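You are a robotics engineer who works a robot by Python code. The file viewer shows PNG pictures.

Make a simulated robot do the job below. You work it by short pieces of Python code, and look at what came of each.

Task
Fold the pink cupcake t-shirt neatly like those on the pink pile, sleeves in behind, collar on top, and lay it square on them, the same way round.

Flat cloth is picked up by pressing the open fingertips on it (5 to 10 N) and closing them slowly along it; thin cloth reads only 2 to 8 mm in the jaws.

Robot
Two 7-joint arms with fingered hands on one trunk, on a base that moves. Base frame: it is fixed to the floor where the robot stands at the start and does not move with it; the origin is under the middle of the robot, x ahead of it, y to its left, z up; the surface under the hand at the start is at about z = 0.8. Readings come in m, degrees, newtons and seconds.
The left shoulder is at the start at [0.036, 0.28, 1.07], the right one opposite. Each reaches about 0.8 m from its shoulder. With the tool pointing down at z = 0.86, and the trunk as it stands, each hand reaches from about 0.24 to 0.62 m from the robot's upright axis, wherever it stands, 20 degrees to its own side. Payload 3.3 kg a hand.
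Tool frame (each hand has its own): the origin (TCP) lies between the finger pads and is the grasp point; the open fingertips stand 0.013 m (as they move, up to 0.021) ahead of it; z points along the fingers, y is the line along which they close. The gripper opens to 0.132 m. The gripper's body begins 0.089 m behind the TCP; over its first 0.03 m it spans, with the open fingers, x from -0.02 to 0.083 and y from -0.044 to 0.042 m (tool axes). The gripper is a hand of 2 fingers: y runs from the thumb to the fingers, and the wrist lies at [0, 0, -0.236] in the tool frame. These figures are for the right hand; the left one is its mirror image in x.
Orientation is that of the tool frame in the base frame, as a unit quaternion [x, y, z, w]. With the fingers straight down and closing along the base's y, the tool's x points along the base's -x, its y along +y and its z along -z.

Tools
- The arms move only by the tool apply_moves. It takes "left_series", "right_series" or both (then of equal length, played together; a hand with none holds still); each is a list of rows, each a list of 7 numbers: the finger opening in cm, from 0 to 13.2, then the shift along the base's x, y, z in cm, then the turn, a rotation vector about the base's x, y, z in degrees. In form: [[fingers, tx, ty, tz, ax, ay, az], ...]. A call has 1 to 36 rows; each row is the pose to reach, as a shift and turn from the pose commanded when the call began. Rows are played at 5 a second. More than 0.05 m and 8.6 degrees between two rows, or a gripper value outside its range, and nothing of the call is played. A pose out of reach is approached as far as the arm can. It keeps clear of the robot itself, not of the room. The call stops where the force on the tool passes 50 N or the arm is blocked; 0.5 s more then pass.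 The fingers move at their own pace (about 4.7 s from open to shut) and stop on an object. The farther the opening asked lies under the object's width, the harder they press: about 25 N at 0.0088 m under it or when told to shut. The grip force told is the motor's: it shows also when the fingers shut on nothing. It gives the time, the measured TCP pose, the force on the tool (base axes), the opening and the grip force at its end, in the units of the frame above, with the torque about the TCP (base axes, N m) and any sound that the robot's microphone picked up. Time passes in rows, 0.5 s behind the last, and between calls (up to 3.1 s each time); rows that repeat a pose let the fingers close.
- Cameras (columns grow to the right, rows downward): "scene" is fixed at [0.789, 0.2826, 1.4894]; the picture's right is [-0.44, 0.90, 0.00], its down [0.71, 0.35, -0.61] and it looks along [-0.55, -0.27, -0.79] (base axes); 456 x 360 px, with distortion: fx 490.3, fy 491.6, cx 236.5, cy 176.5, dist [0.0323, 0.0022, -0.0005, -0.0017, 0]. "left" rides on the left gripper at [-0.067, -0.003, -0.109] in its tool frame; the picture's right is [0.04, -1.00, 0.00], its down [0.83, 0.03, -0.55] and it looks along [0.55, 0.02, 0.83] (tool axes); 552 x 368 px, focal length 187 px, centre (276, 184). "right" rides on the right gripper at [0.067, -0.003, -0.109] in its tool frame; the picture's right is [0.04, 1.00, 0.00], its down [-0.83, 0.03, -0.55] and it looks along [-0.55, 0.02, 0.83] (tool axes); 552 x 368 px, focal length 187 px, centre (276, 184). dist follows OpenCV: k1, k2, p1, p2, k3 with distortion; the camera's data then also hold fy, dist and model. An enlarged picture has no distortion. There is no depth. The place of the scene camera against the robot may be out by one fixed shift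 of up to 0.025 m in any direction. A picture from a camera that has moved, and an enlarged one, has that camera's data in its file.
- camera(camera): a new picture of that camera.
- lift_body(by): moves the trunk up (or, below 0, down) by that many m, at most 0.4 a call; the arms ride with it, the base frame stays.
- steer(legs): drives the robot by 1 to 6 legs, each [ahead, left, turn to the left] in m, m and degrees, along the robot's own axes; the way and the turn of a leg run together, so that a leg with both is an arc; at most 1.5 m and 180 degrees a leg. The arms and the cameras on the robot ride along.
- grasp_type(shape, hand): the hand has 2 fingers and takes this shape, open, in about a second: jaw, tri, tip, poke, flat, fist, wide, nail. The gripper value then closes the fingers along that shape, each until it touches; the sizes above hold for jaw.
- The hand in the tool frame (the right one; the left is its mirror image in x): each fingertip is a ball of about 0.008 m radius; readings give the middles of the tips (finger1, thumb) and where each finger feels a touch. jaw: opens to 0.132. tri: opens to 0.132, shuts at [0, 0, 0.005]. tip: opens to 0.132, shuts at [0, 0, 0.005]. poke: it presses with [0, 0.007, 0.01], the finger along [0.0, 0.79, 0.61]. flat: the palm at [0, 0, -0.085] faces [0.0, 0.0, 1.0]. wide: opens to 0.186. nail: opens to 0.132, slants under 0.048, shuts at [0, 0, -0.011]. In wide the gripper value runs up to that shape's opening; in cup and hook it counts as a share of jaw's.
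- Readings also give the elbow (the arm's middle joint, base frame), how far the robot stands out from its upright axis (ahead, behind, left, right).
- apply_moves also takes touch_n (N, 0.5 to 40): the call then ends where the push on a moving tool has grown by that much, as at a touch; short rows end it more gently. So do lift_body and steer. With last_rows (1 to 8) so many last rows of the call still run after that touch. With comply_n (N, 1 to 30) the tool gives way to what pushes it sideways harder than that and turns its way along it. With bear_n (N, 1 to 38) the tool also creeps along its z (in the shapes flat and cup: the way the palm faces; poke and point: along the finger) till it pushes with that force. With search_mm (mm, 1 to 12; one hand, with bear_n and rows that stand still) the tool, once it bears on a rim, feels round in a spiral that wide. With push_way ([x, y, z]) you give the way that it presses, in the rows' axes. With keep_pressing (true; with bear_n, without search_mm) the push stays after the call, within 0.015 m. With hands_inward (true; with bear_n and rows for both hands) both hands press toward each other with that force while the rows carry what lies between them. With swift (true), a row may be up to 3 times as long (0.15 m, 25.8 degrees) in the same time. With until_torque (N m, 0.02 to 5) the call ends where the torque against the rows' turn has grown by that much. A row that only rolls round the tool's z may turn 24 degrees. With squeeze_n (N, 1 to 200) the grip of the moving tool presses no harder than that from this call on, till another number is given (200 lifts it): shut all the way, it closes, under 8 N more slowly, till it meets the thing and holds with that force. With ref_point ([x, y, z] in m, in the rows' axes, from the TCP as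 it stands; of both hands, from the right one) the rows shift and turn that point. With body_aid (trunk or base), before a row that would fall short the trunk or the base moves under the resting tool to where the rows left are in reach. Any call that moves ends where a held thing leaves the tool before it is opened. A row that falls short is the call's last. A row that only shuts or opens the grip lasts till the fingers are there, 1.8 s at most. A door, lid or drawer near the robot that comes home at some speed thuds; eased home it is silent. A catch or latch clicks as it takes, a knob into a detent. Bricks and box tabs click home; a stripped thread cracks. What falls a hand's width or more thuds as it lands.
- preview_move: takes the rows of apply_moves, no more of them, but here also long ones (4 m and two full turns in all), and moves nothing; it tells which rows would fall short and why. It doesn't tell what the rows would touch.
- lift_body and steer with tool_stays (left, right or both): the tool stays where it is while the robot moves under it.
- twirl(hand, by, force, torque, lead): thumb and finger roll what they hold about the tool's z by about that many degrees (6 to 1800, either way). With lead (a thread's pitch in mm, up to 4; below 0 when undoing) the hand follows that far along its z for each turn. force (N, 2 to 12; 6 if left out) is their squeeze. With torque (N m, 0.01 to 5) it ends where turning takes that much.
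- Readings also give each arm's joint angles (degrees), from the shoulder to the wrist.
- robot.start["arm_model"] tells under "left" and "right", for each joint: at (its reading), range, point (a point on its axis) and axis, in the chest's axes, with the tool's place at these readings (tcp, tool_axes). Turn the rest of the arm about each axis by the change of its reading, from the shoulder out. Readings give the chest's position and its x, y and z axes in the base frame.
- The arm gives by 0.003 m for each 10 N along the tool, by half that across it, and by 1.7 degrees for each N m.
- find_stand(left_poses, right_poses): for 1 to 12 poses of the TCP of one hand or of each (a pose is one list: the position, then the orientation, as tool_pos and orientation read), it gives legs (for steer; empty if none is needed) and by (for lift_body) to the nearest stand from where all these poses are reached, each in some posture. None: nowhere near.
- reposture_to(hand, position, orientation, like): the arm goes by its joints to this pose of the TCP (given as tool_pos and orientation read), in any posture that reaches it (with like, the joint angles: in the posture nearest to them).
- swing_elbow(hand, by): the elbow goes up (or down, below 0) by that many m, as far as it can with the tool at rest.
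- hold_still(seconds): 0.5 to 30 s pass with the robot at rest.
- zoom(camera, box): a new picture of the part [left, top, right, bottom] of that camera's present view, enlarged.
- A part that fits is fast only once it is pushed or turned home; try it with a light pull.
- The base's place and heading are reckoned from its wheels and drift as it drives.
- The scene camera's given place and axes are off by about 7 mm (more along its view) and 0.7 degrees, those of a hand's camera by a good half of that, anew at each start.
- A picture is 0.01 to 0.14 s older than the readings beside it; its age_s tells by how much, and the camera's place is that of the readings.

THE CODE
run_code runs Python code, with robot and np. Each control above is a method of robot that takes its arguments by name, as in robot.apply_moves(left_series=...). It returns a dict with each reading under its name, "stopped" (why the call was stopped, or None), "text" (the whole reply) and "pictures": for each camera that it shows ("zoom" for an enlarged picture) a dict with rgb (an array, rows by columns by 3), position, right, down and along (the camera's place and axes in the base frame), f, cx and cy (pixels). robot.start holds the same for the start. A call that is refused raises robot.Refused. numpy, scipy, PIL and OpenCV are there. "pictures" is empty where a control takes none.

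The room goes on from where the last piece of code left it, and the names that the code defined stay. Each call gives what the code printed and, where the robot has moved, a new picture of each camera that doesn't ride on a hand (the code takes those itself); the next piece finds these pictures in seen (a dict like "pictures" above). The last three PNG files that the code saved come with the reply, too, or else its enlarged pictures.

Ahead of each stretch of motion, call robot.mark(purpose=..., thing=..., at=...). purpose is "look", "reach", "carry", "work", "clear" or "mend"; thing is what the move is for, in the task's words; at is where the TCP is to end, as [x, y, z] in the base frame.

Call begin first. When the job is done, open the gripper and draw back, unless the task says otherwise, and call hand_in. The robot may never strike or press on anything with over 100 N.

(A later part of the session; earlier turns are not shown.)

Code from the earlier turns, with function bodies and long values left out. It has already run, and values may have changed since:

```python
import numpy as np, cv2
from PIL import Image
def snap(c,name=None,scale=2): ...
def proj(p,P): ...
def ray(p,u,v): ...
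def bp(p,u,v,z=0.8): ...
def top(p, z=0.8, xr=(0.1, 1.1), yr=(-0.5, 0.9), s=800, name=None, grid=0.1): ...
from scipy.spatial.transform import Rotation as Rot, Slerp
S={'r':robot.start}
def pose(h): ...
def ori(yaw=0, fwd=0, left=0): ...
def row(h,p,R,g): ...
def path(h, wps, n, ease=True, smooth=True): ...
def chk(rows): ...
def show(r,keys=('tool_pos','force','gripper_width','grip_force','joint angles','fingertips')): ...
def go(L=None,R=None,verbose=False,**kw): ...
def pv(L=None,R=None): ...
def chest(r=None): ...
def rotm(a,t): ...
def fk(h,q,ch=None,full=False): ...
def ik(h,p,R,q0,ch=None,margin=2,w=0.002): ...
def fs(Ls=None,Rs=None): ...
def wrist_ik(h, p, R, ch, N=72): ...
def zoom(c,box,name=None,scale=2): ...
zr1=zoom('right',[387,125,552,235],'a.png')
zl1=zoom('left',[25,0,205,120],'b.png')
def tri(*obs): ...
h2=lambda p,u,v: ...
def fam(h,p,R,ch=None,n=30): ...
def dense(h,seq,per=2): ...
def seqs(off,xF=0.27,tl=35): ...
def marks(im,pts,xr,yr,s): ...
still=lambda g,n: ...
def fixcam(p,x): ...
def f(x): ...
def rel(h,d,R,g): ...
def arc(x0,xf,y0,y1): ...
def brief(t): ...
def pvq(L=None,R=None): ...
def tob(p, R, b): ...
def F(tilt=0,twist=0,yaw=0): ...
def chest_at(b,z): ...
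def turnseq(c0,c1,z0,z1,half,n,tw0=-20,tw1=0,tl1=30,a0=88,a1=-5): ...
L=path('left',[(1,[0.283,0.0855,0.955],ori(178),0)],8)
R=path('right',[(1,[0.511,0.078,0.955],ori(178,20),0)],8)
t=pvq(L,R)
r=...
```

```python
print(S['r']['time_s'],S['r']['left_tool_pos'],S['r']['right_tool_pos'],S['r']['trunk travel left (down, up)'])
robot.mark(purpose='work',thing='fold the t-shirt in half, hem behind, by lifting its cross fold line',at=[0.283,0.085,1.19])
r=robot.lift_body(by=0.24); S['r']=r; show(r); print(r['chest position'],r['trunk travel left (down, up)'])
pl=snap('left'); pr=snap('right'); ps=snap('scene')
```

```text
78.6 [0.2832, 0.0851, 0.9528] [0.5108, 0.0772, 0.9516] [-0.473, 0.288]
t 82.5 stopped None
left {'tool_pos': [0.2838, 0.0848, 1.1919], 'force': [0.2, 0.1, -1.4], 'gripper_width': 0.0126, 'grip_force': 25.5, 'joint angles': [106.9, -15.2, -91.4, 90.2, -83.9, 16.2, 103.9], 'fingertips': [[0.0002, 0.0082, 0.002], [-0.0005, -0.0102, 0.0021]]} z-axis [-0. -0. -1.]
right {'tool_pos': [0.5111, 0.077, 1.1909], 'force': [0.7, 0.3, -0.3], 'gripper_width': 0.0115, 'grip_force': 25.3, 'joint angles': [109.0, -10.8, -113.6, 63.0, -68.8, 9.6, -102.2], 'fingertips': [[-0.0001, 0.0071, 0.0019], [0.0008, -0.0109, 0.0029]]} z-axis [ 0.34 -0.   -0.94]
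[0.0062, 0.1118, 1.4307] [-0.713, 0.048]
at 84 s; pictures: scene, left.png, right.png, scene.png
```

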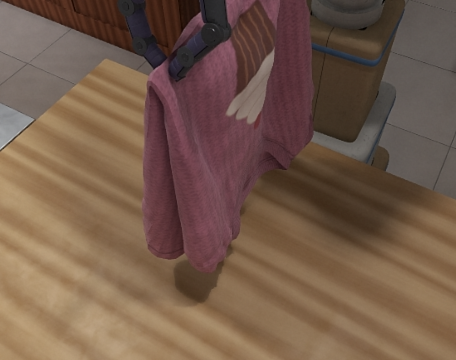

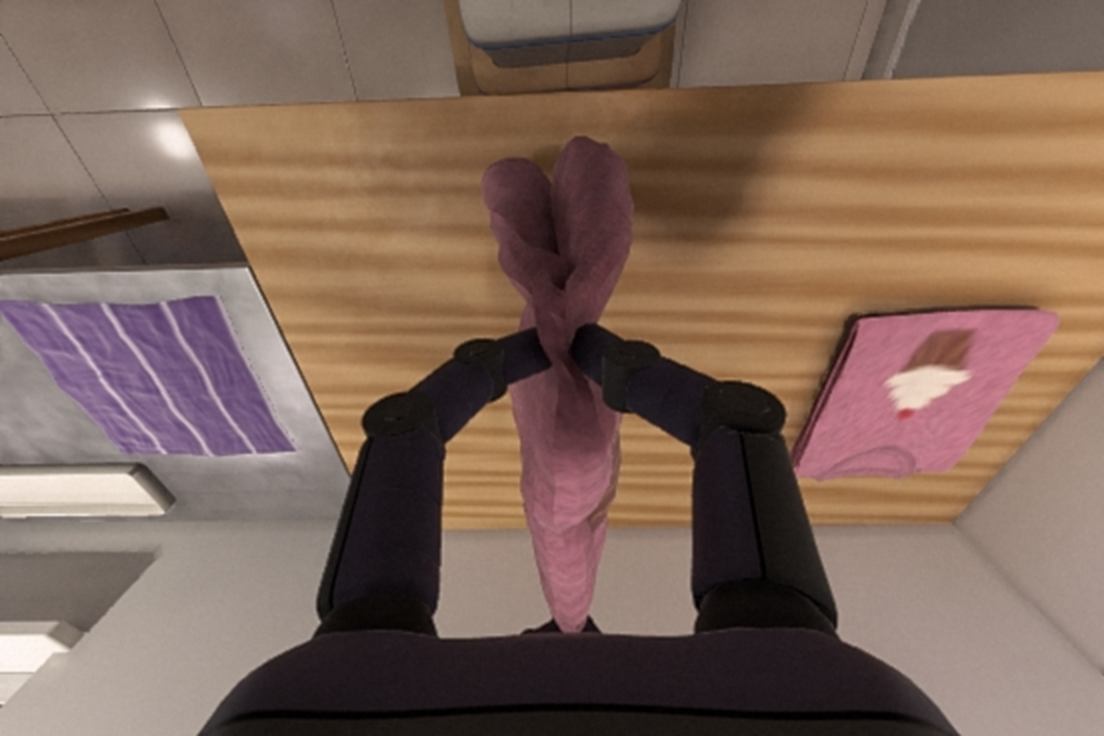

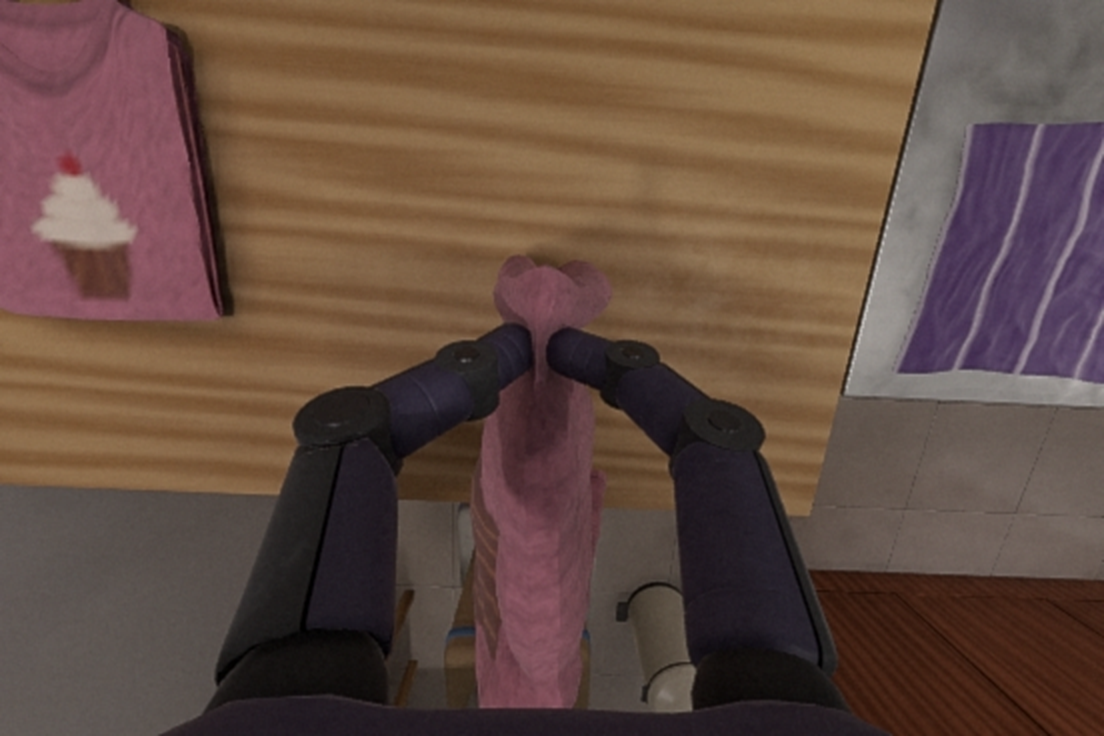

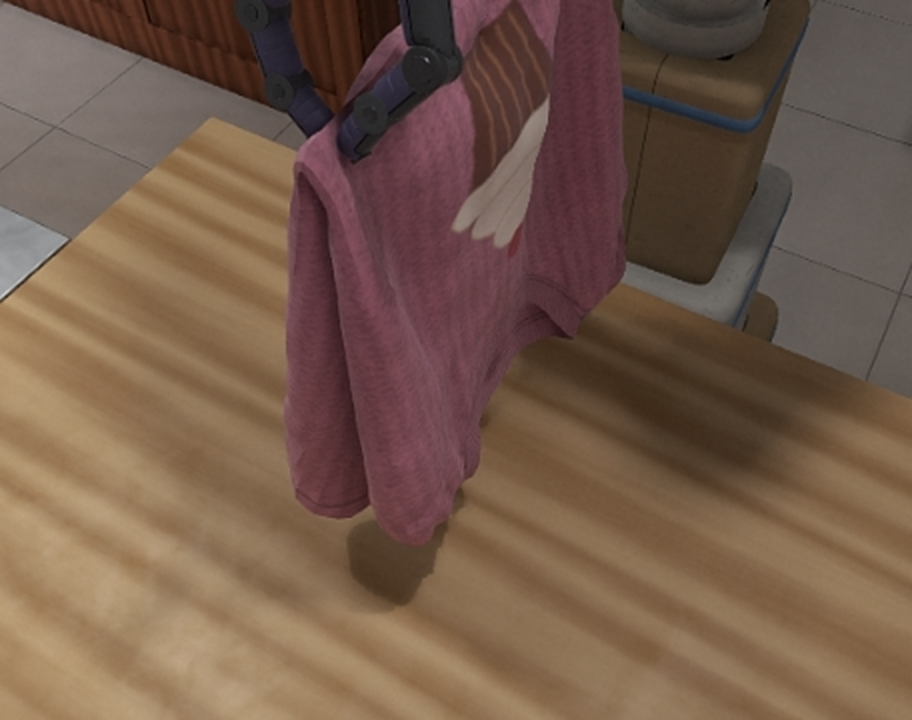

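```python
zA=zoom('left',[380,140,545,250],'a.png'); zB=zoom('right',[0,0,255,170],'b.png')
pl6,pr6=pl,pr
a=top(zA,0.833,(0.4,0.9),(0.4,0.9),1100,grid=0.05); b=top(zB,0.833,(0.4,0.9),(0.4,0.9),1100,grid=0.05)
Image.fromarray(np.hstack([a,b])).save('c.png')
```

```text
at 84 s; pictures: a.png, b.png, c.png
```

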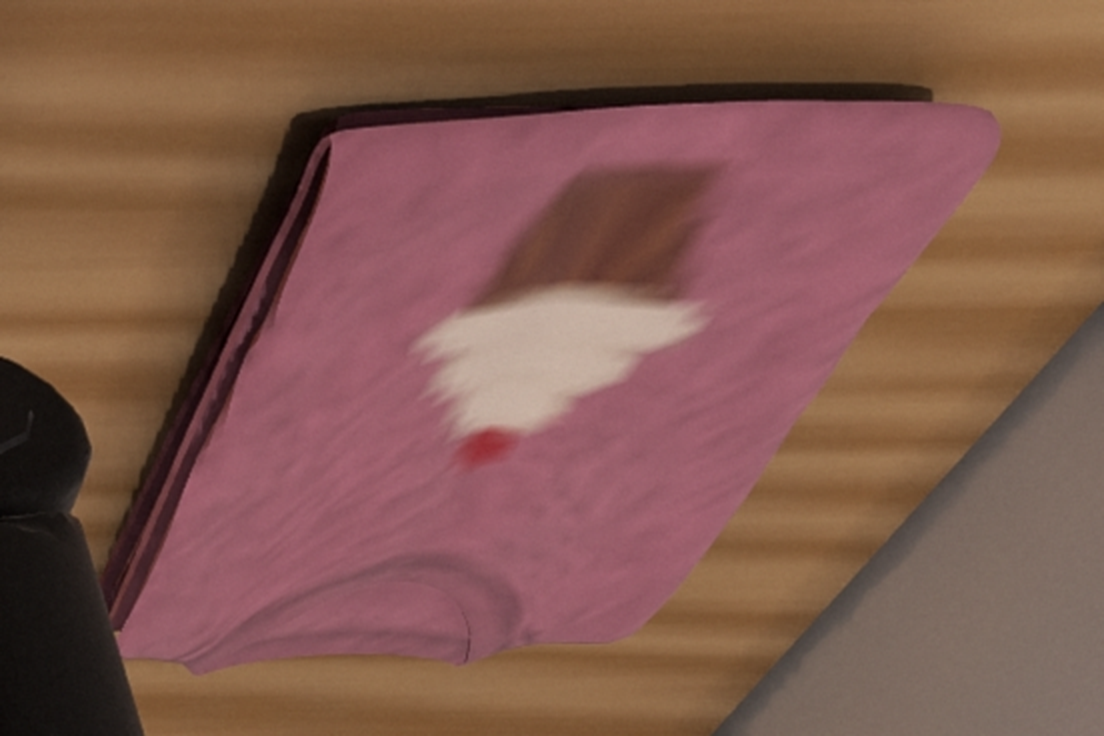

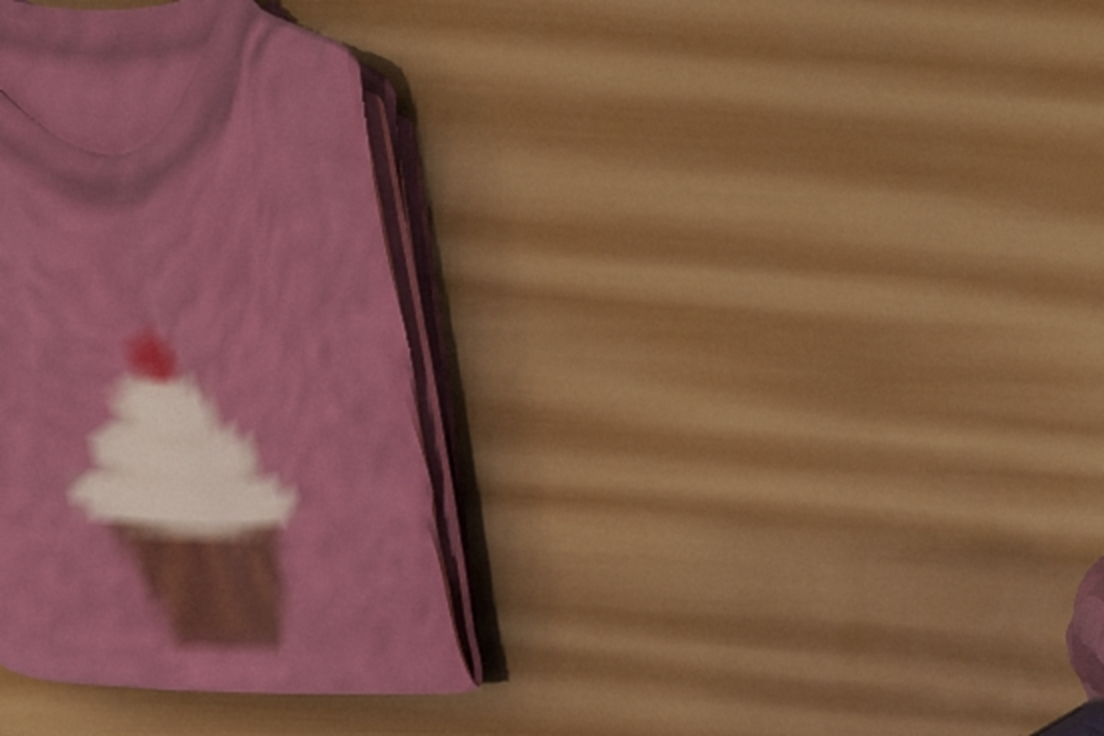

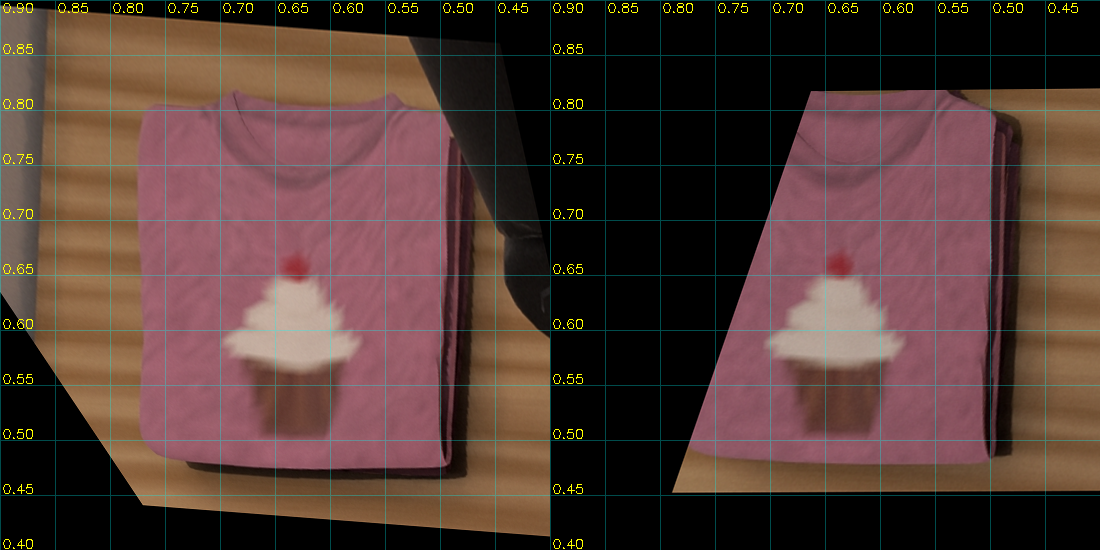

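```python
print('cherry',tri(h2(zr1,778,451),h2(zA,487,447),h2(zB,150,355)))
print('cup R',tri(h2(zr1,978,148),h2(zA,585,166),h2(zB,278,648),h2(zl1,605,250)))
print('table edge',bp(pl6,550/2,92/2,0.8).round(3),bp(pl6,1104/2,71/2,0.8).round(3),bp(pl6,179/2,109/2,0.8).round(3),'wall',bp(pl6,1104/2,357/2,0.8).round(3),bp(pl6,953/2,521/2,0.8).round(3))
pL,pR=pose('left')[0],pose('right')[0]
c0=(pL+pR)/2; half=np.linalg.norm((pL-pR)[:2])/2; print(c0,half)
def turn_rows(c1,n,a1=-5,tl1=58,tw1=8,half1=None):
    L=[];R=[]
    for t in np.arange(1,n+1)/n:
        s=0.35*t+0.65*(0.5-0.5*np.cos(np.pi*t))
        a=88+(a1-88)*s; c=c0+(np.array(c1)-c0)*np.array([s**1.3,s,min(1,2*s)])
        hf=half+((half1 or half)-half)*s
        d=np.array([-np.sin(np.radians(a)),np.cos(np.radians(a)),0])*hf
        L.append(row('left',c+d,F(tl1*s**1.3,0,a),0)); R.append(row('right',c-d,F(tl1*s**1.3,-20+(tw1+20)*s,a),0))
    return L,R
L,R=turn_rows([0.58,0.205,1.235],24,half1=half+0.001)
print(chk(L),chk(R)); t=pvq(L,R); print(t)
if 'short' not in t:
    robot.mark(purpose='carry',thing='folded pink cupcake t-shirt to the pink pile',at=[0.80,0.746,1.22])
    r=go(L,R); print(r['left_elbow'],r['right_elbow'],r['stands out'])
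    pl=snap('left'); pr=snap('right')
```

```text
cherry (array([0.6582, 0.6364, 0.8323]), array([0.0014, 0.0022, 0.0015]))
cup R (array([0.4995, 0.5975, 0.8396]), array([0.0014, 0.003 , 0.0064, 0.006 ]))
table edge [0.19 0.09 0.8 ] [0.217 0.671 0.8  ] [ 0.173 -0.319  0.8  ] wall [0.591 0.928 0.8  ] [1.011 0.907 0.8  ]
[0.39745 0.0809  1.1914 ] 0.113716896281951
(np.float64(2.39), np.float64(6.38)) (np.float64(0.63), np.float64(6.01))
every row is in reach
t 90.2 stopped None
left {'tool_pos': [0.5889, 0.3196, 1.235], 'force': [-0.3, -0.2, -2.2], 'gripper_width': 0.0115, 'grip_force': 25.2, 'joint angles': [110.7, 30.0, -124.4, 106.9, -37.4, -43.3, -29.2], 'fingertips': [[-0.0006, 0.0069, 0.0019], [0.0, -0.0107, 0.0029]]} z-axis [ 0.85 -0.08 -0.53]
right {'tool_pos': [0.5706, 0.0917, 1.2363], 'force': [2.5, -0.5, -0.9], 'gripper_width': 0.0109, 'grip_force': 24.6, 'joint angles': [94.7, -1.8, -97.1, 83.4, -71.6, -52.2, -9.4], 'fingertips': [[0.0004, 0.0059, 0.0021], [0.0008, -0.0109, 0.0029]]} z-axis [ 0.85  0.06 -0.53]
[0.272, 0.518, 1.51] [0.31, -0.13, 1.452] [0.61, 0.28, 0.48, 0.33]
at 91 s; pictures: scene, left.png, right.png
```

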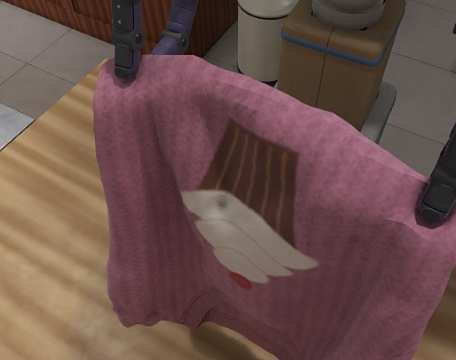

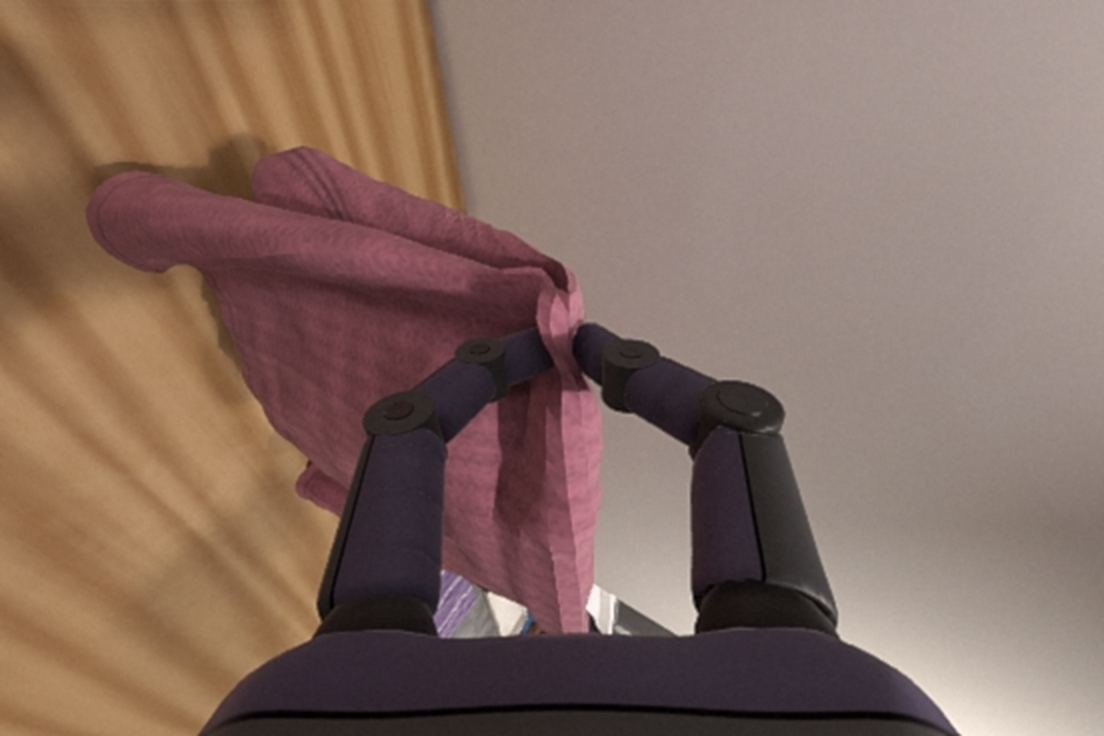

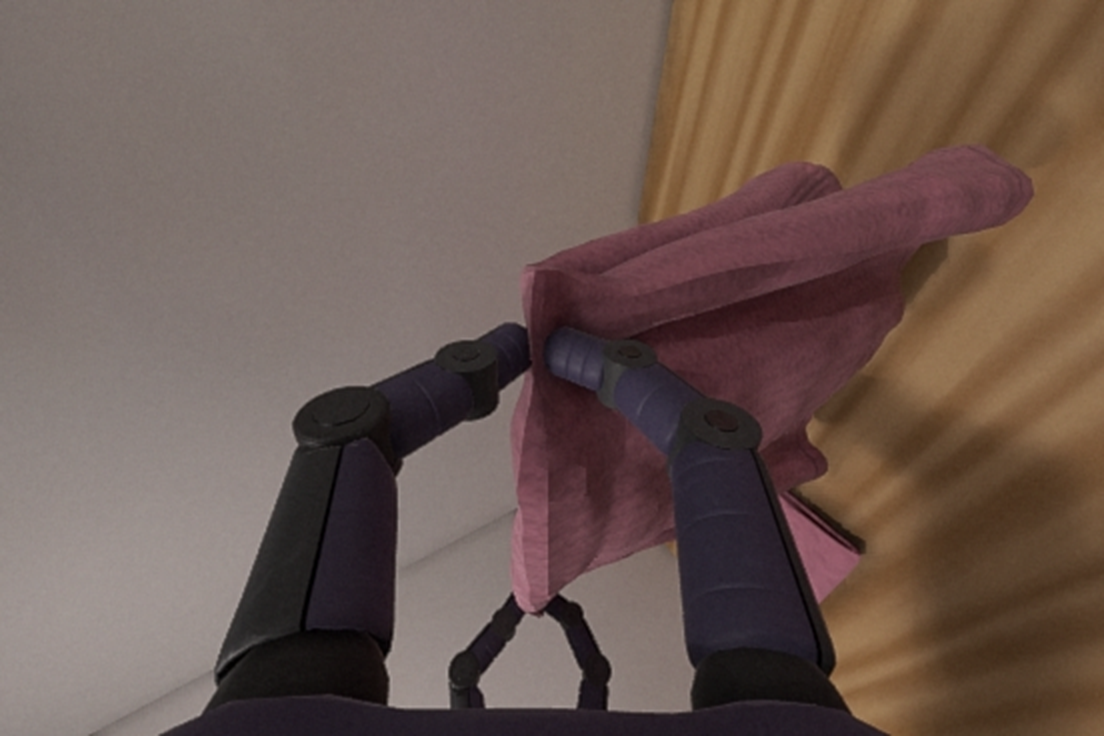

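```python
r=robot.lift_body(by=-0.15,tool_stays='both'); S['r']=r; show(r); print(r['chest position'],r['left_elbow'],r['right_elbow'],r['stands out'])
h='left'; p,Rr=pose(h)
for q in fam(h,p,Rr,n=25): print('  ',q.round(0),fk(h,q,full=True)[2][3].round(2))
```

```text
t 93.8 stopped None
left {'tool_pos': [0.5888, 0.3199, 1.2361], 'force': [-0.1, 0.0, -2.0], 'gripper_width': 0.0115, 'grip_force': 25.1, 'joint angles': [130.0, 30.2, -115.4, 104.8, -55.0, -22.9, -22.7], 'fingertips': [[-0.0006, 0.0069, 0.0019], [0.0, -0.0107, 0.0029]]} z-axis [ 0.85 -0.07 -0.53]
right {'tool_pos': [0.571, 0.0917, 1.237], 'force': [2.2, -0.3, -0.6], 'gripper_width': 0.0101, 'grip_force': 25.3, 'joint angles': [111.8, -2.6, -84.4, 78.6, -84.9, -37.0, -11.1], 'fingertips': [[0.0004, 0.0059, 0.0021], [0.0008, -0.0109, 0.0029]]} z-axis [ 0.85  0.06 -0.53]
[0.0075, 0.1135, 1.2812] [0.233, 0.517, 1.441] [0.291, -0.127, 1.39] [0.61, 0.28, 0.48, 0.33]
   [ 135.   27. -125.  105.  -47.  -20.  -20.] [0.23 0.5  1.46]
   [ 125.   32. -109.  103.  -59.  -25.  -26.] [0.24 0.52 1.42]
   [110.  34. -86. 101. -73. -32. -33.] [0.26 0.53 1.37]
   [ 99.  32. -68.  99. -83. -38. -37.] [0.28 0.53 1.33]
   [  63.   11.  -39.  102.   68. -106.  149.] [0.29 0.43 1.17]
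   [  58.    7.  -30.  104.   50. -103.  159.] [0.28 0.42 1.15]
   [  54.    3.  -20.  106.   27. -101.  171.] [0.27 0.4  1.13]
   [  52.   -5.   -5.  107.   -7. -100. -171.] [0.27 0.37 1.12]
   [-65. 146.  87. 102. -68. -30. -31.] [0.26 0.53 1.39]
at 94 s; pictures: scene
```

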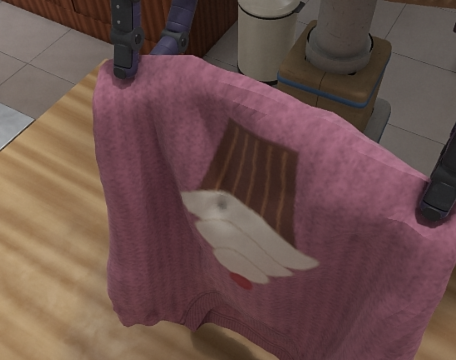

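```python
zoom('right',[220,110,340,200],'a.png'); zoom('left',[225,120,345,210],'b.png')
HALF=0.115
def pair(c,yaw,tilt,twR,twL=0,hf=None):
    d=np.array([-np.sin(np.radians(yaw)),np.cos(np.radians(yaw)),0])*(hf or HALF); c=np.array(c,float)
    return (c+d,F(tilt,twL,yaw)),(c-d,F(tilt,twR,yaw))
for x,z,tl,tw in ((0.73,1.225,76,14),(0.745,1.225,78,16),(0.755,1.2,80,18),(0.765,1.17,80,20),(0.775,1.17,82,22)):
    a,b=pair([x,0.193,z],-4.8,tl,tw)
    L=path('left',[(1,*a,0)],10); R=path('right',[(1,*b,0)],10)
    print(x,pvq(L,R))
```

```text
0.73 every row is in reach
0.745 every row is in reach
0.755 every row is in reach
0.765 every row is in reach
0.775 every row is in reach
at 94 s; pictures: scene, a.png, b.png
```

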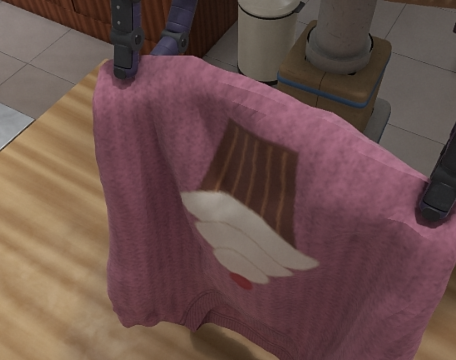

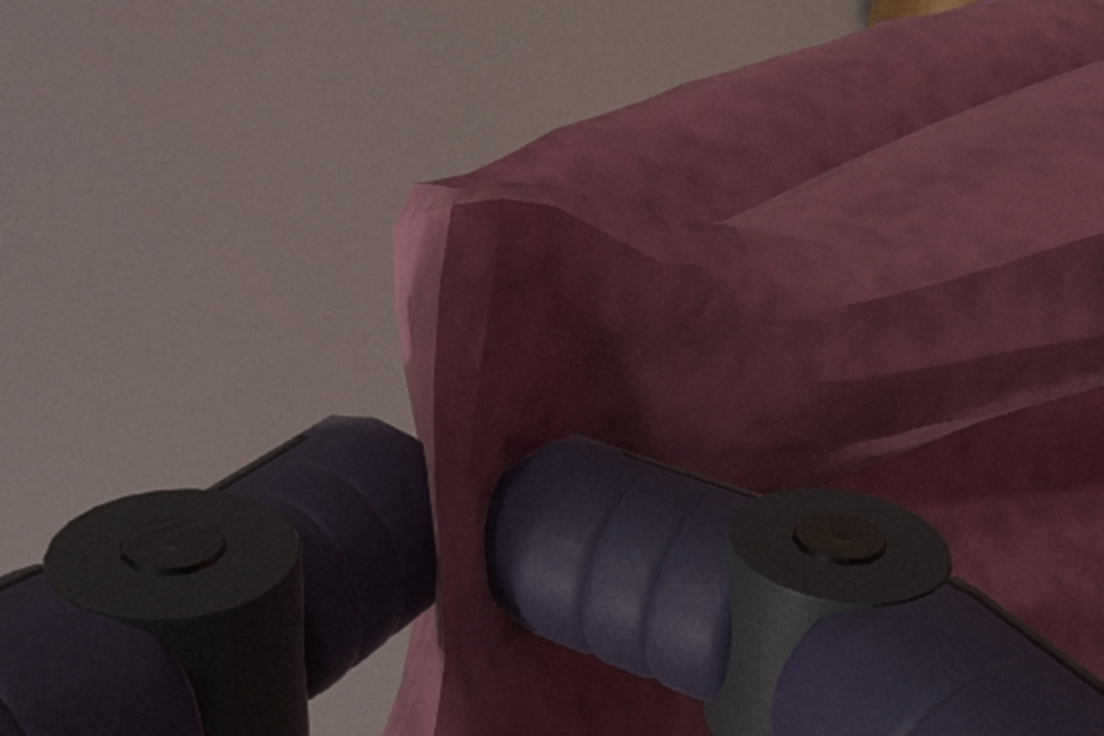

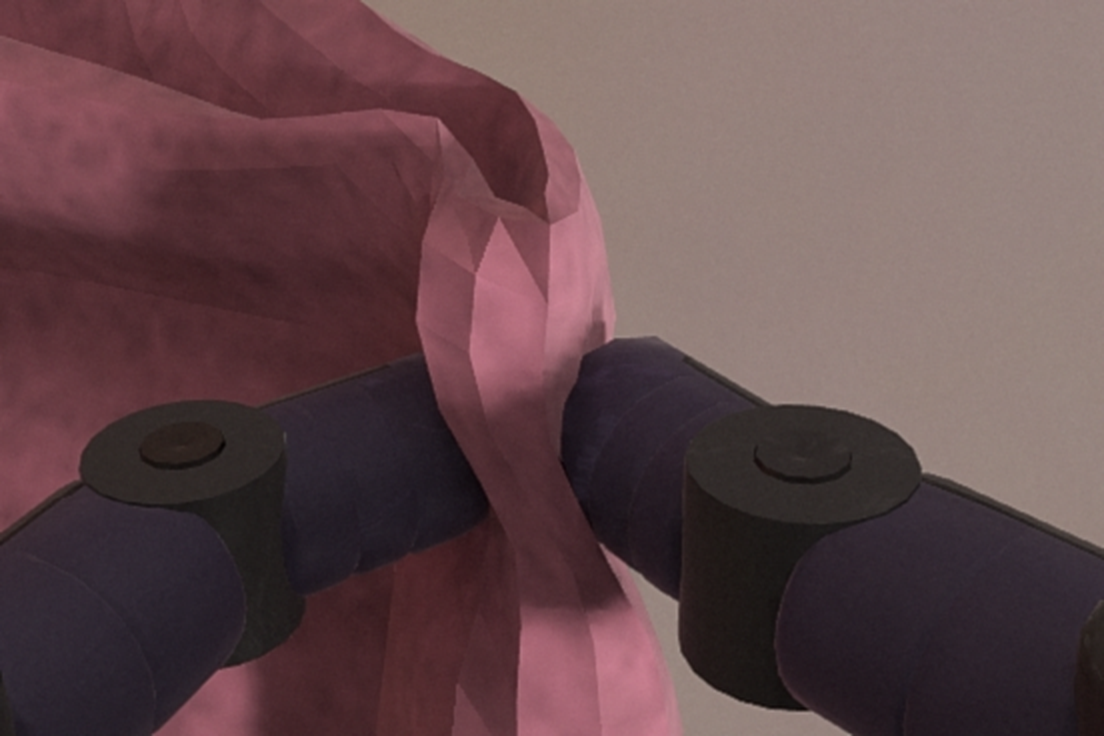

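```python
robot.mark(purpose='carry',thing='folded pink cupcake t-shirt to the pink pile',at=[0.79,0.746,1.225])
a,b=pair([0.73,0.193,1.228],-4.8,74,10)
L=path('left',[(1,*a,0)],10); R=path('right',[(1,*b,0)],10)
t=pvq(L,R); print(t)
if 'short' not in t:
    r=go(L,R); print(r['left_elbow'],r['right_elbow'],r['stands out'])
    h='left'; p,Rr=pose(h)
    for q in fam(h,p,Rr,n=25): print('  ',q.round(0),fk(h,q,full=True)[2][3].round(2))
```

```text
every row is in reach
t 97.1 stopped None
left {'tool_pos': [0.7396, 0.3073, 1.2275], 'force': [-0.5, 0.5, -2.6], 'gripper_width': 0.0112, 'grip_force': 25.3, 'joint angles': [112.1, 18.6, -122.5, 69.3, -22.0, -27.6, -45.9], 'fingertips': [[-0.0006, 0.0069, 0.0019], [0.0, -0.0107, 0.0029]]} z-axis [ 0.96 -0.08 -0.28]
right {'tool_pos': [0.72, 0.0779, 1.2268], 'force': [2.7, -0.6, -1.0], 'gripper_width': 0.0098, 'grip_force': 24.7, 'joint angles': [104.4, -2.5, -105.9, 54.3, -34.4, -36.6, -45.2], 'fingertips': [[0.0004, 0.0059, 0.0021], [0.0008, -0.0109, 0.0029]]} z-axis [ 0.96  0.1  -0.27]
[0.291, 0.463, 1.372] [0.306, -0.128, 1.344] [0.76, 0.28, 0.43, 0.34]
   [ 111.   18. -123.   68.  -21.  -27.  -46.] [0.3  0.46 1.37]
   [ 84.  23. -68.  67. -26. -41. -93.] [0.3  0.48 1.26]
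   [  73.   19.  -48.   68.  -22.  -47. -114.] [0.3  0.47 1.22]
   [  63.    9.  -26.   69.  -12.  -52. -144.] [0.29 0.43 1.17]
   [ 59. -10.  -1.  69.   8. -53. 171.] [0.28 0.34 1.15]
   [ 59. -15.   6.  69.  13. -52. 158.] [0.28 0.32 1.16]
   [ 61. -21.  15.  68.  18. -49. 145.] [0.28 0.29 1.17]
at 97 s; pictures: scene
```

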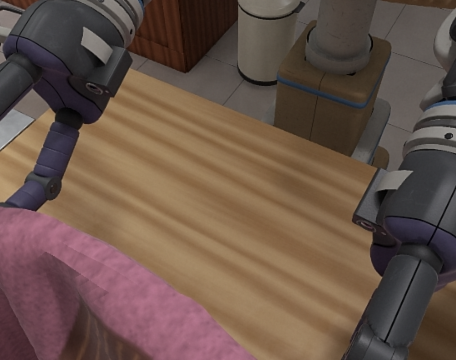

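```python
r=robot.swing_elbow(hand='left',by=-0.22); S['r']=r; show(r); print(r['left_elbow'],r['stands out'])
pl=snap('left'); pr=snap('right')
def laydown(xt=0.80,xe=0.478,yc=0.632):
    return [pair([xt-0.01,yc,1.215],0,76,14,6),pair([xt,yc,1.175],0,78,16,6),pair([0.70,yc,1.075],0,66,10,6),pair([0.60,yc,0.975],0,56,5,6),pair([0.52,yc,0.895],0,50,0,4),pair([xe,yc,0.86],0,48,0,2),pair([xe-0.05,yc,0.875],0,48,0,2)]
for b in ((0.05,0.42,8),(0.05,0.44,7),(0.055,0.40,9)):
    W=laydown()
    A=[tob(*w[0],b) for w in W]; B=[tob(*w[1],b) for w in W]
    print(b,pvq(dense('left',A,4),dense('right',B,4)))
```

```text
t 100.9 stopped None
left {'tool_pos': [0.7397, 0.3065, 1.2266], 'force': [-0.5, 0.6, -2.4], 'gripper_width': 0.0112, 'grip_force': 25.0, 'joint angles': [60.4, 3.7, -18.9, 70.5, -5.4, -54.1, -157.8], 'fingertips': [[-0.0006, 0.0069, 0.0019], [0.0, -0.0107, 0.0029]]} z-axis [ 0.96 -0.08 -0.28]
right {'tool_pos': [0.7195, 0.0777, 1.2262], 'force': [3.2, -0.9, -0.8], 'gripper_width': 0.0098, 'grip_force': 24.9, 'joint angles': [104.3, -2.5, -106.0, 54.5, -34.4, -36.8, -45.2], 'fingertips': [[0.0004, 0.0059, 0.0021], [0.0008, -0.0109, 0.0029]]} z-axis [ 0.96  0.1  -0.27]
[0.287, 0.402, 1.159] [0.76, 0.28, 0.35, 0.34]
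(0.05, 0.42, 8) right hand would fall short: row 27, 28 (row 27: the arm would meet the robot's body; short by 0.006 m and 0.0 degrees; the last pose is in reach with the trunk moved by 
(0.05, 0.44, 7) every row is in reach
(0.055, 0.4, 9) right hand would fall short: row 8, 20, 21, 22, 23, 24, 25, 26, 27, 28 (row 8: the arm would meet the robot's body; short by 0.008 m and 1.0 degrees; no clear posture rea
at 102 s; pictures: scene, left.png, right.png
```

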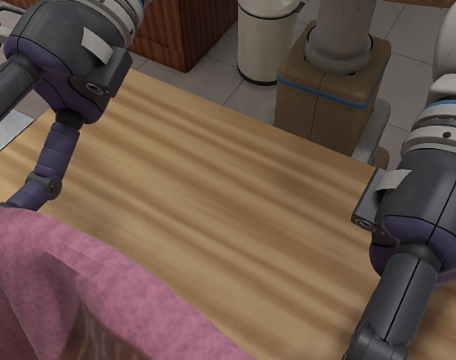

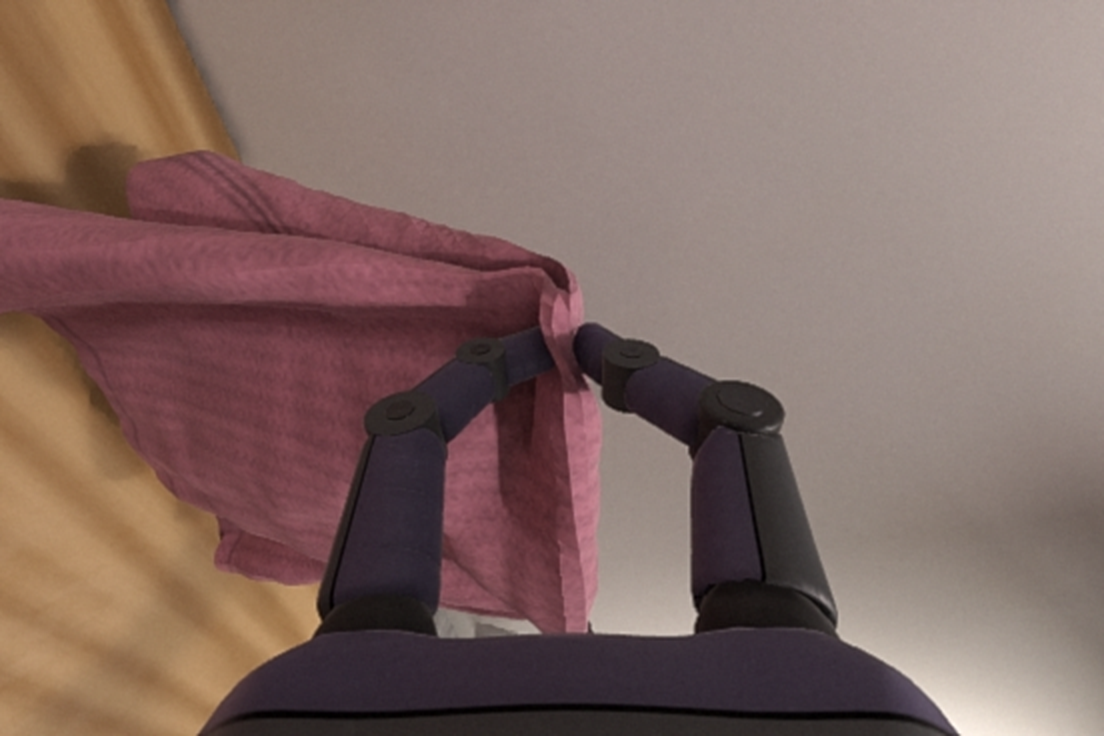

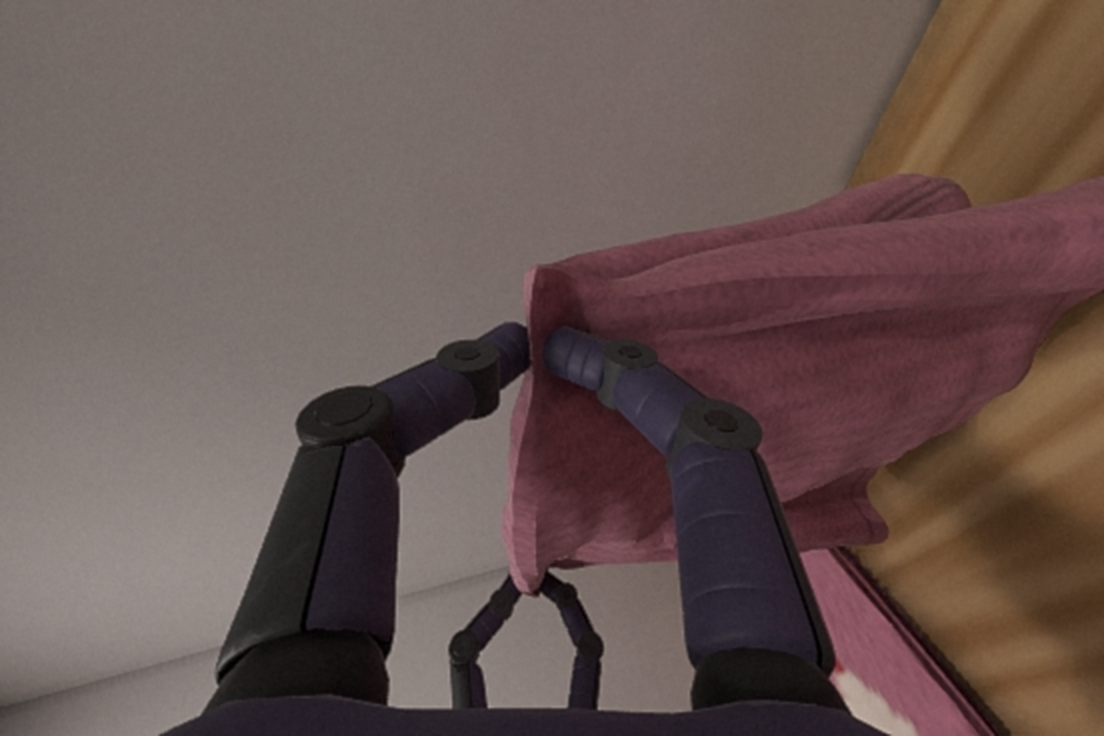

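```python
def onplane(p,u,v,ax,val):
    d=ray(p,u/2,v/2); return (p['position']+d*(val-p['position'][ax])/d[ax]).round(3)
print('hem corners',onplane(pl,217,560,1,0.06),onplane(pr,885,535,1,0.325))
x,y,hd=S['r']['robot x, y, heading']; th=6.5-hd
al=Rot.from_euler('z',-(hd+th/2),degrees=True).apply([0.04-x,0.45-y,0]); print(al,th)
robot.mark(purpose='carry',thing='folded pink cupcake t-shirt to the pink pile',at=[0.79,0.746,1.225])
r=robot.steer(legs=[[float(al[0]),float(al[1]),float(th)]]); S['r']=r; show(r); print(r['robot x, y, heading'],r['left_elbow'],r['stands out'])
pl=snap('left'); pr=snap('right')
```

```text
hem corners [0.705 0.06  0.906] [0.698 0.325 0.917]
[0.05875507 0.33463846 0.        ] 6.3
t 104.3 stopped None
left {'tool_pos': [0.7589, 0.7121, 1.2281], 'force': [-0.5, 0.4, -2.3], 'gripper_width': 0.0112, 'grip_force': 25.0, 'joint angles': [60.6, 3.6, -19.3, 70.5, -5.3, -54.3, -157.5], 'fingertips': [[-0.0006, 0.0069, 0.0019], [0.0, -0.0107, 0.0029]]} z-axis [ 0.96  0.02 -0.28]
right {'tool_pos': [0.763, 0.4823, 1.2268], 'force': [3.4, -0.6, -0.7], 'gripper_width': 0.0098, 'grip_force': 25.1, 'joint angles': [104.4, -2.1, -106.0, 55.0, -34.4, -36.9, -45.1], 'fingertips': [[0.0004, 0.0059, 0.0021], [0.0008, -0.0109, 0.0029]]} z-axis [ 0.94  0.2  -0.27]
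[0.0458, 0.4454, 5.8] [0.299, 0.763, 1.16] [0.76, 0.28, 0.35, 0.34]
at 105 s; pictures: scene, left.png, right.png
```

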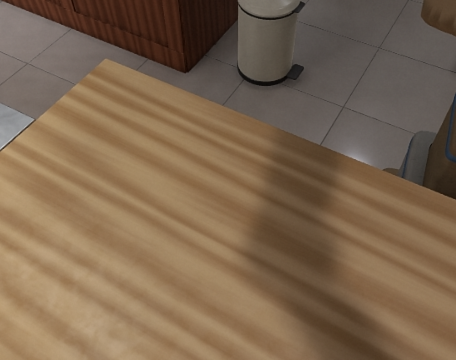

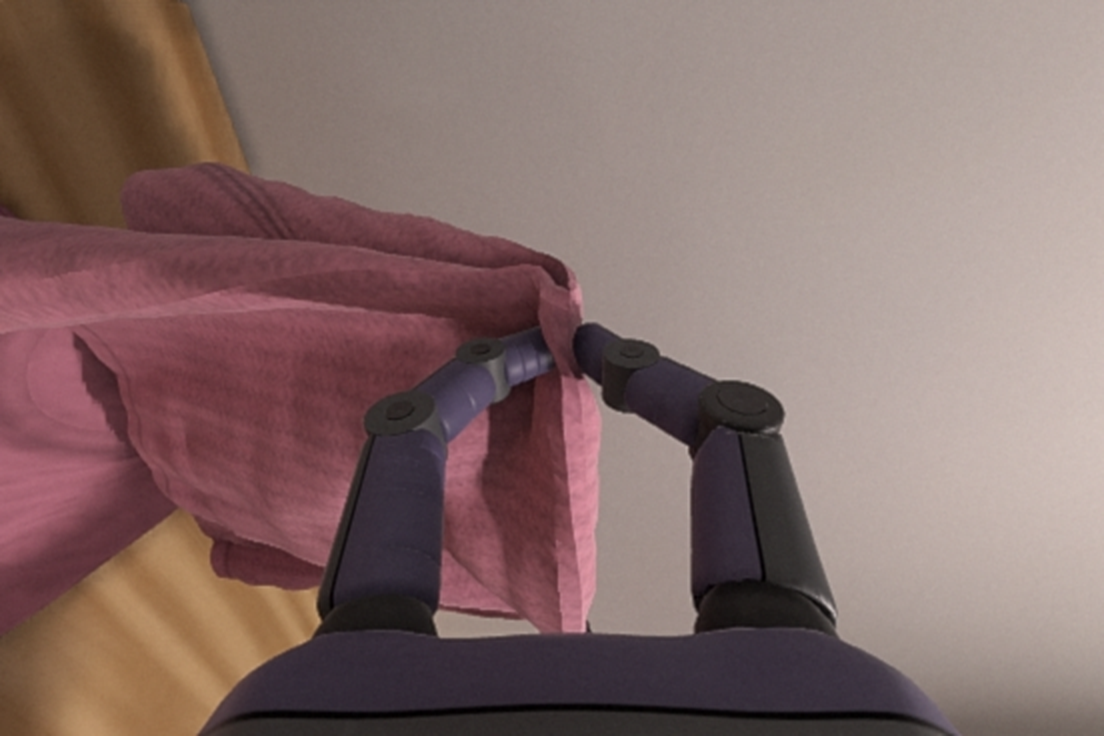

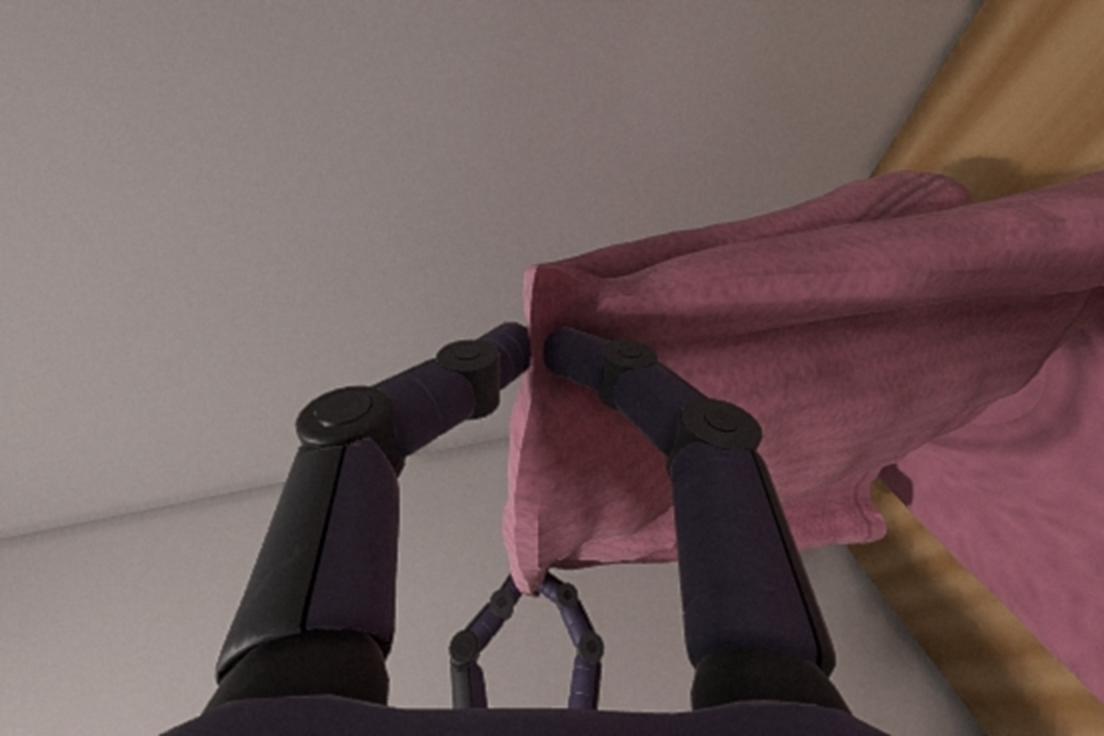

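```python
a=top(pl,0.831,(0.55,1.05),(0.4,0.95),1000,grid=0.05); b=top(pr,0.831,(0.55,1.05),(0.4,0.95),1000,grid=0.05)
Image.fromarray(np.hstack([a,b])).save('c.png')
print('R edge',bp(pl,0,635/2,0.828).round(3),bp(pl,175/2,510/2,0.828).round(3)); print('L edge',bp(pr,890/2,493/2,0.828).round(3),bp(pr,1104/2,702/2,0.828).round(3))
print('wall',bp(pr,848/2,546/2,0.8).round(3),bp(pr,985/2,736/2,0.8).round(3))
print('hem corners',onplane(pl,212,560,1,0.465),onplane(pr,885,535,1,0.73))
for x,z,tl,tw in ((0.80,1.20,78,14),(0.81,1.20,80,18),(0.82,1.20,82,22),(0.81,1.18,78,18),(0.825,1.2,83,24)):
    a,b=pair([x,0.632,z],0,tl,tw,5)
    print(x,z,pvq(path('left',[(1,*a,0)],6),path('right',[(1,*b,0)],6)))
```

```text
R edge [0.66  0.483 0.828] [0.774 0.478 0.828]
L edge [0.757 0.771 0.828] [0.577 0.762 0.828]
wall [0.741 0.905 0.8  ] [0.552 0.922 0.8  ]
hem corners [0.75  0.465 0.903] [0.717 0.73  0.916]
0.8 1.2 every row is in reach
0.81 1.2 right hand would fall short: row 6 (row 6: the arm is stretched; short by 0.005 m and 1.0 degrees; no clear posture reaches the last pose from here; it does with the base
0.82 1.2 right hand would fall short: row 6 (row 6: the arm is stretched; short by 0.01 m and 2.0 degrees; no clear posture reaches the last pose from here; it does with the base 
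0.81 1.18 right hand would fall short: row 6 (row 6: the arm is stretched; short by 0.01 m and 1.0 degrees; no clear posture reaches the last pose from here; it does with the base 
0.825 1.2 right hand would fall short: row 5, 6 (row 5: the arm is stretched; short by 0.004 m and 1.0 degrees; no clear posture reaches the last pose from here; it does with the b
at 106 s; pictures: scene, c.png
```

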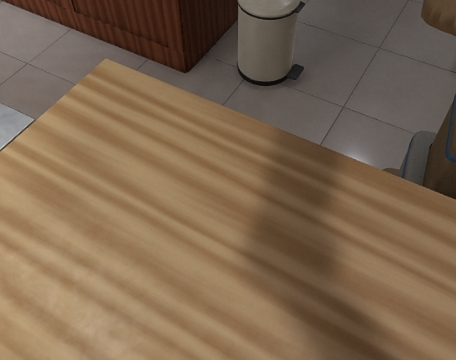

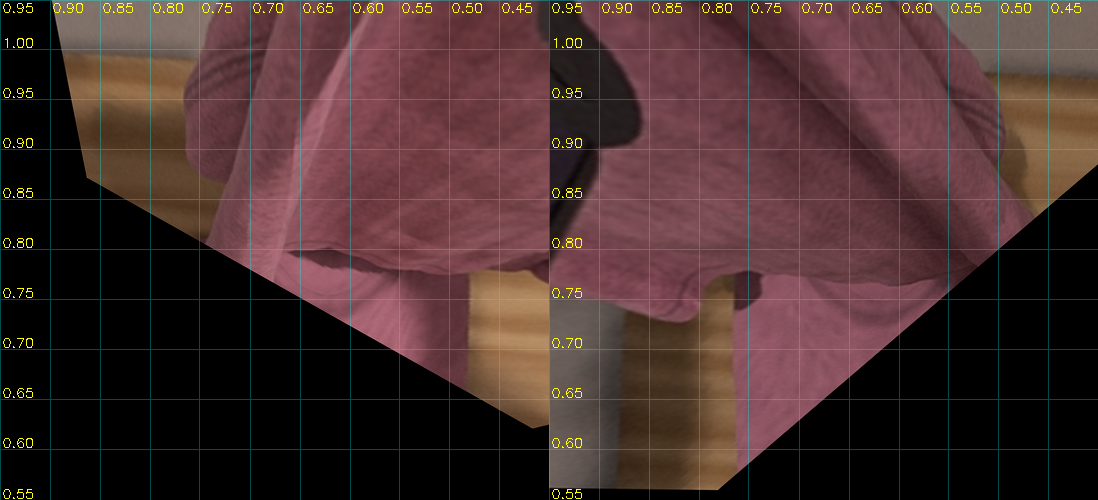

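```python
YC=0.625
def rows_from(tab):
    L=[];R=[]
    for x,y,z,tl,twR,twL in tab:
        a,b=pair([x,y,z],0,tl,twR,twL); L.append(row('left',*a,0)); R.append(row('right',*b,0))
    return L,R
tab=[(0.778,0.612,1.226,76,13,3),(0.797,0.622,1.217,78,15,5),(0.801,YC,1.197,78,16,5),(0.790,YC,1.172,76,15,5),(0.770,YC,1.148,74,14,5),(0.747,YC,1.125,71,12,5),(0.724,YC,1.102,68,11,5),(0.701,YC,1.079,66,10,5),(0.680,YC,1.058,64,9,5),(0.665,YC,1.043,62,8,5)]
L,R=rows_from(tab); print(chk(L),chk(R)); t=pvq(L,R); print(t)
if 'short' not in t:
    robot.mark(purpose='carry',thing='lay the folded pink cupcake t-shirt on the pink pile',at=[0.478,0.74,0.862])
    r=go(L,R); print(r['left_elbow'],r['right_elbow'],r['stands out'])
    pl=snap('left'); pr=snap('right')
```

```text
(np.float64(3.25), np.float64(3.0)) (np.float64(3.25), np.float64(3.61))
every row is in reach
t 109.6 stopped None
left {'tool_pos': [0.6644, 0.7426, 1.042], 'force': [-0.7, 0.7, -1.8], 'gripper_width': 0.0112, 'grip_force': 25.0, 'joint angles': [38.4, 19.3, -32.7, 90.5, -3.6, -59.6, -142.2], 'fingertips': [[-0.0006, 0.0069, 0.0019], [0.0, -0.0107, 0.0029]]} z-axis [ 0.88  0.09 -0.47]
right {'tool_pos': [0.6645, 0.5133, 1.0435], 'force': [2.7, -0.1, -0.1], 'gripper_width': 0.0098, 'grip_force': 25.3, 'joint angles': [85.7, -5.9, -100.9, 64.7, -43.1, -55.3, -37.0], 'fingertips': [[0.0004, 0.0059, 0.0021], [0.0008, -0.0109, 0.0029]]} z-axis [ 0.87  0.14 -0.47]
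[0.217, 0.828, 1.076] [0.373, 0.256, 1.253] [0.67, 0.28, 0.44, 0.34]
at 110 s; pictures: scene, left.png, right.png
```

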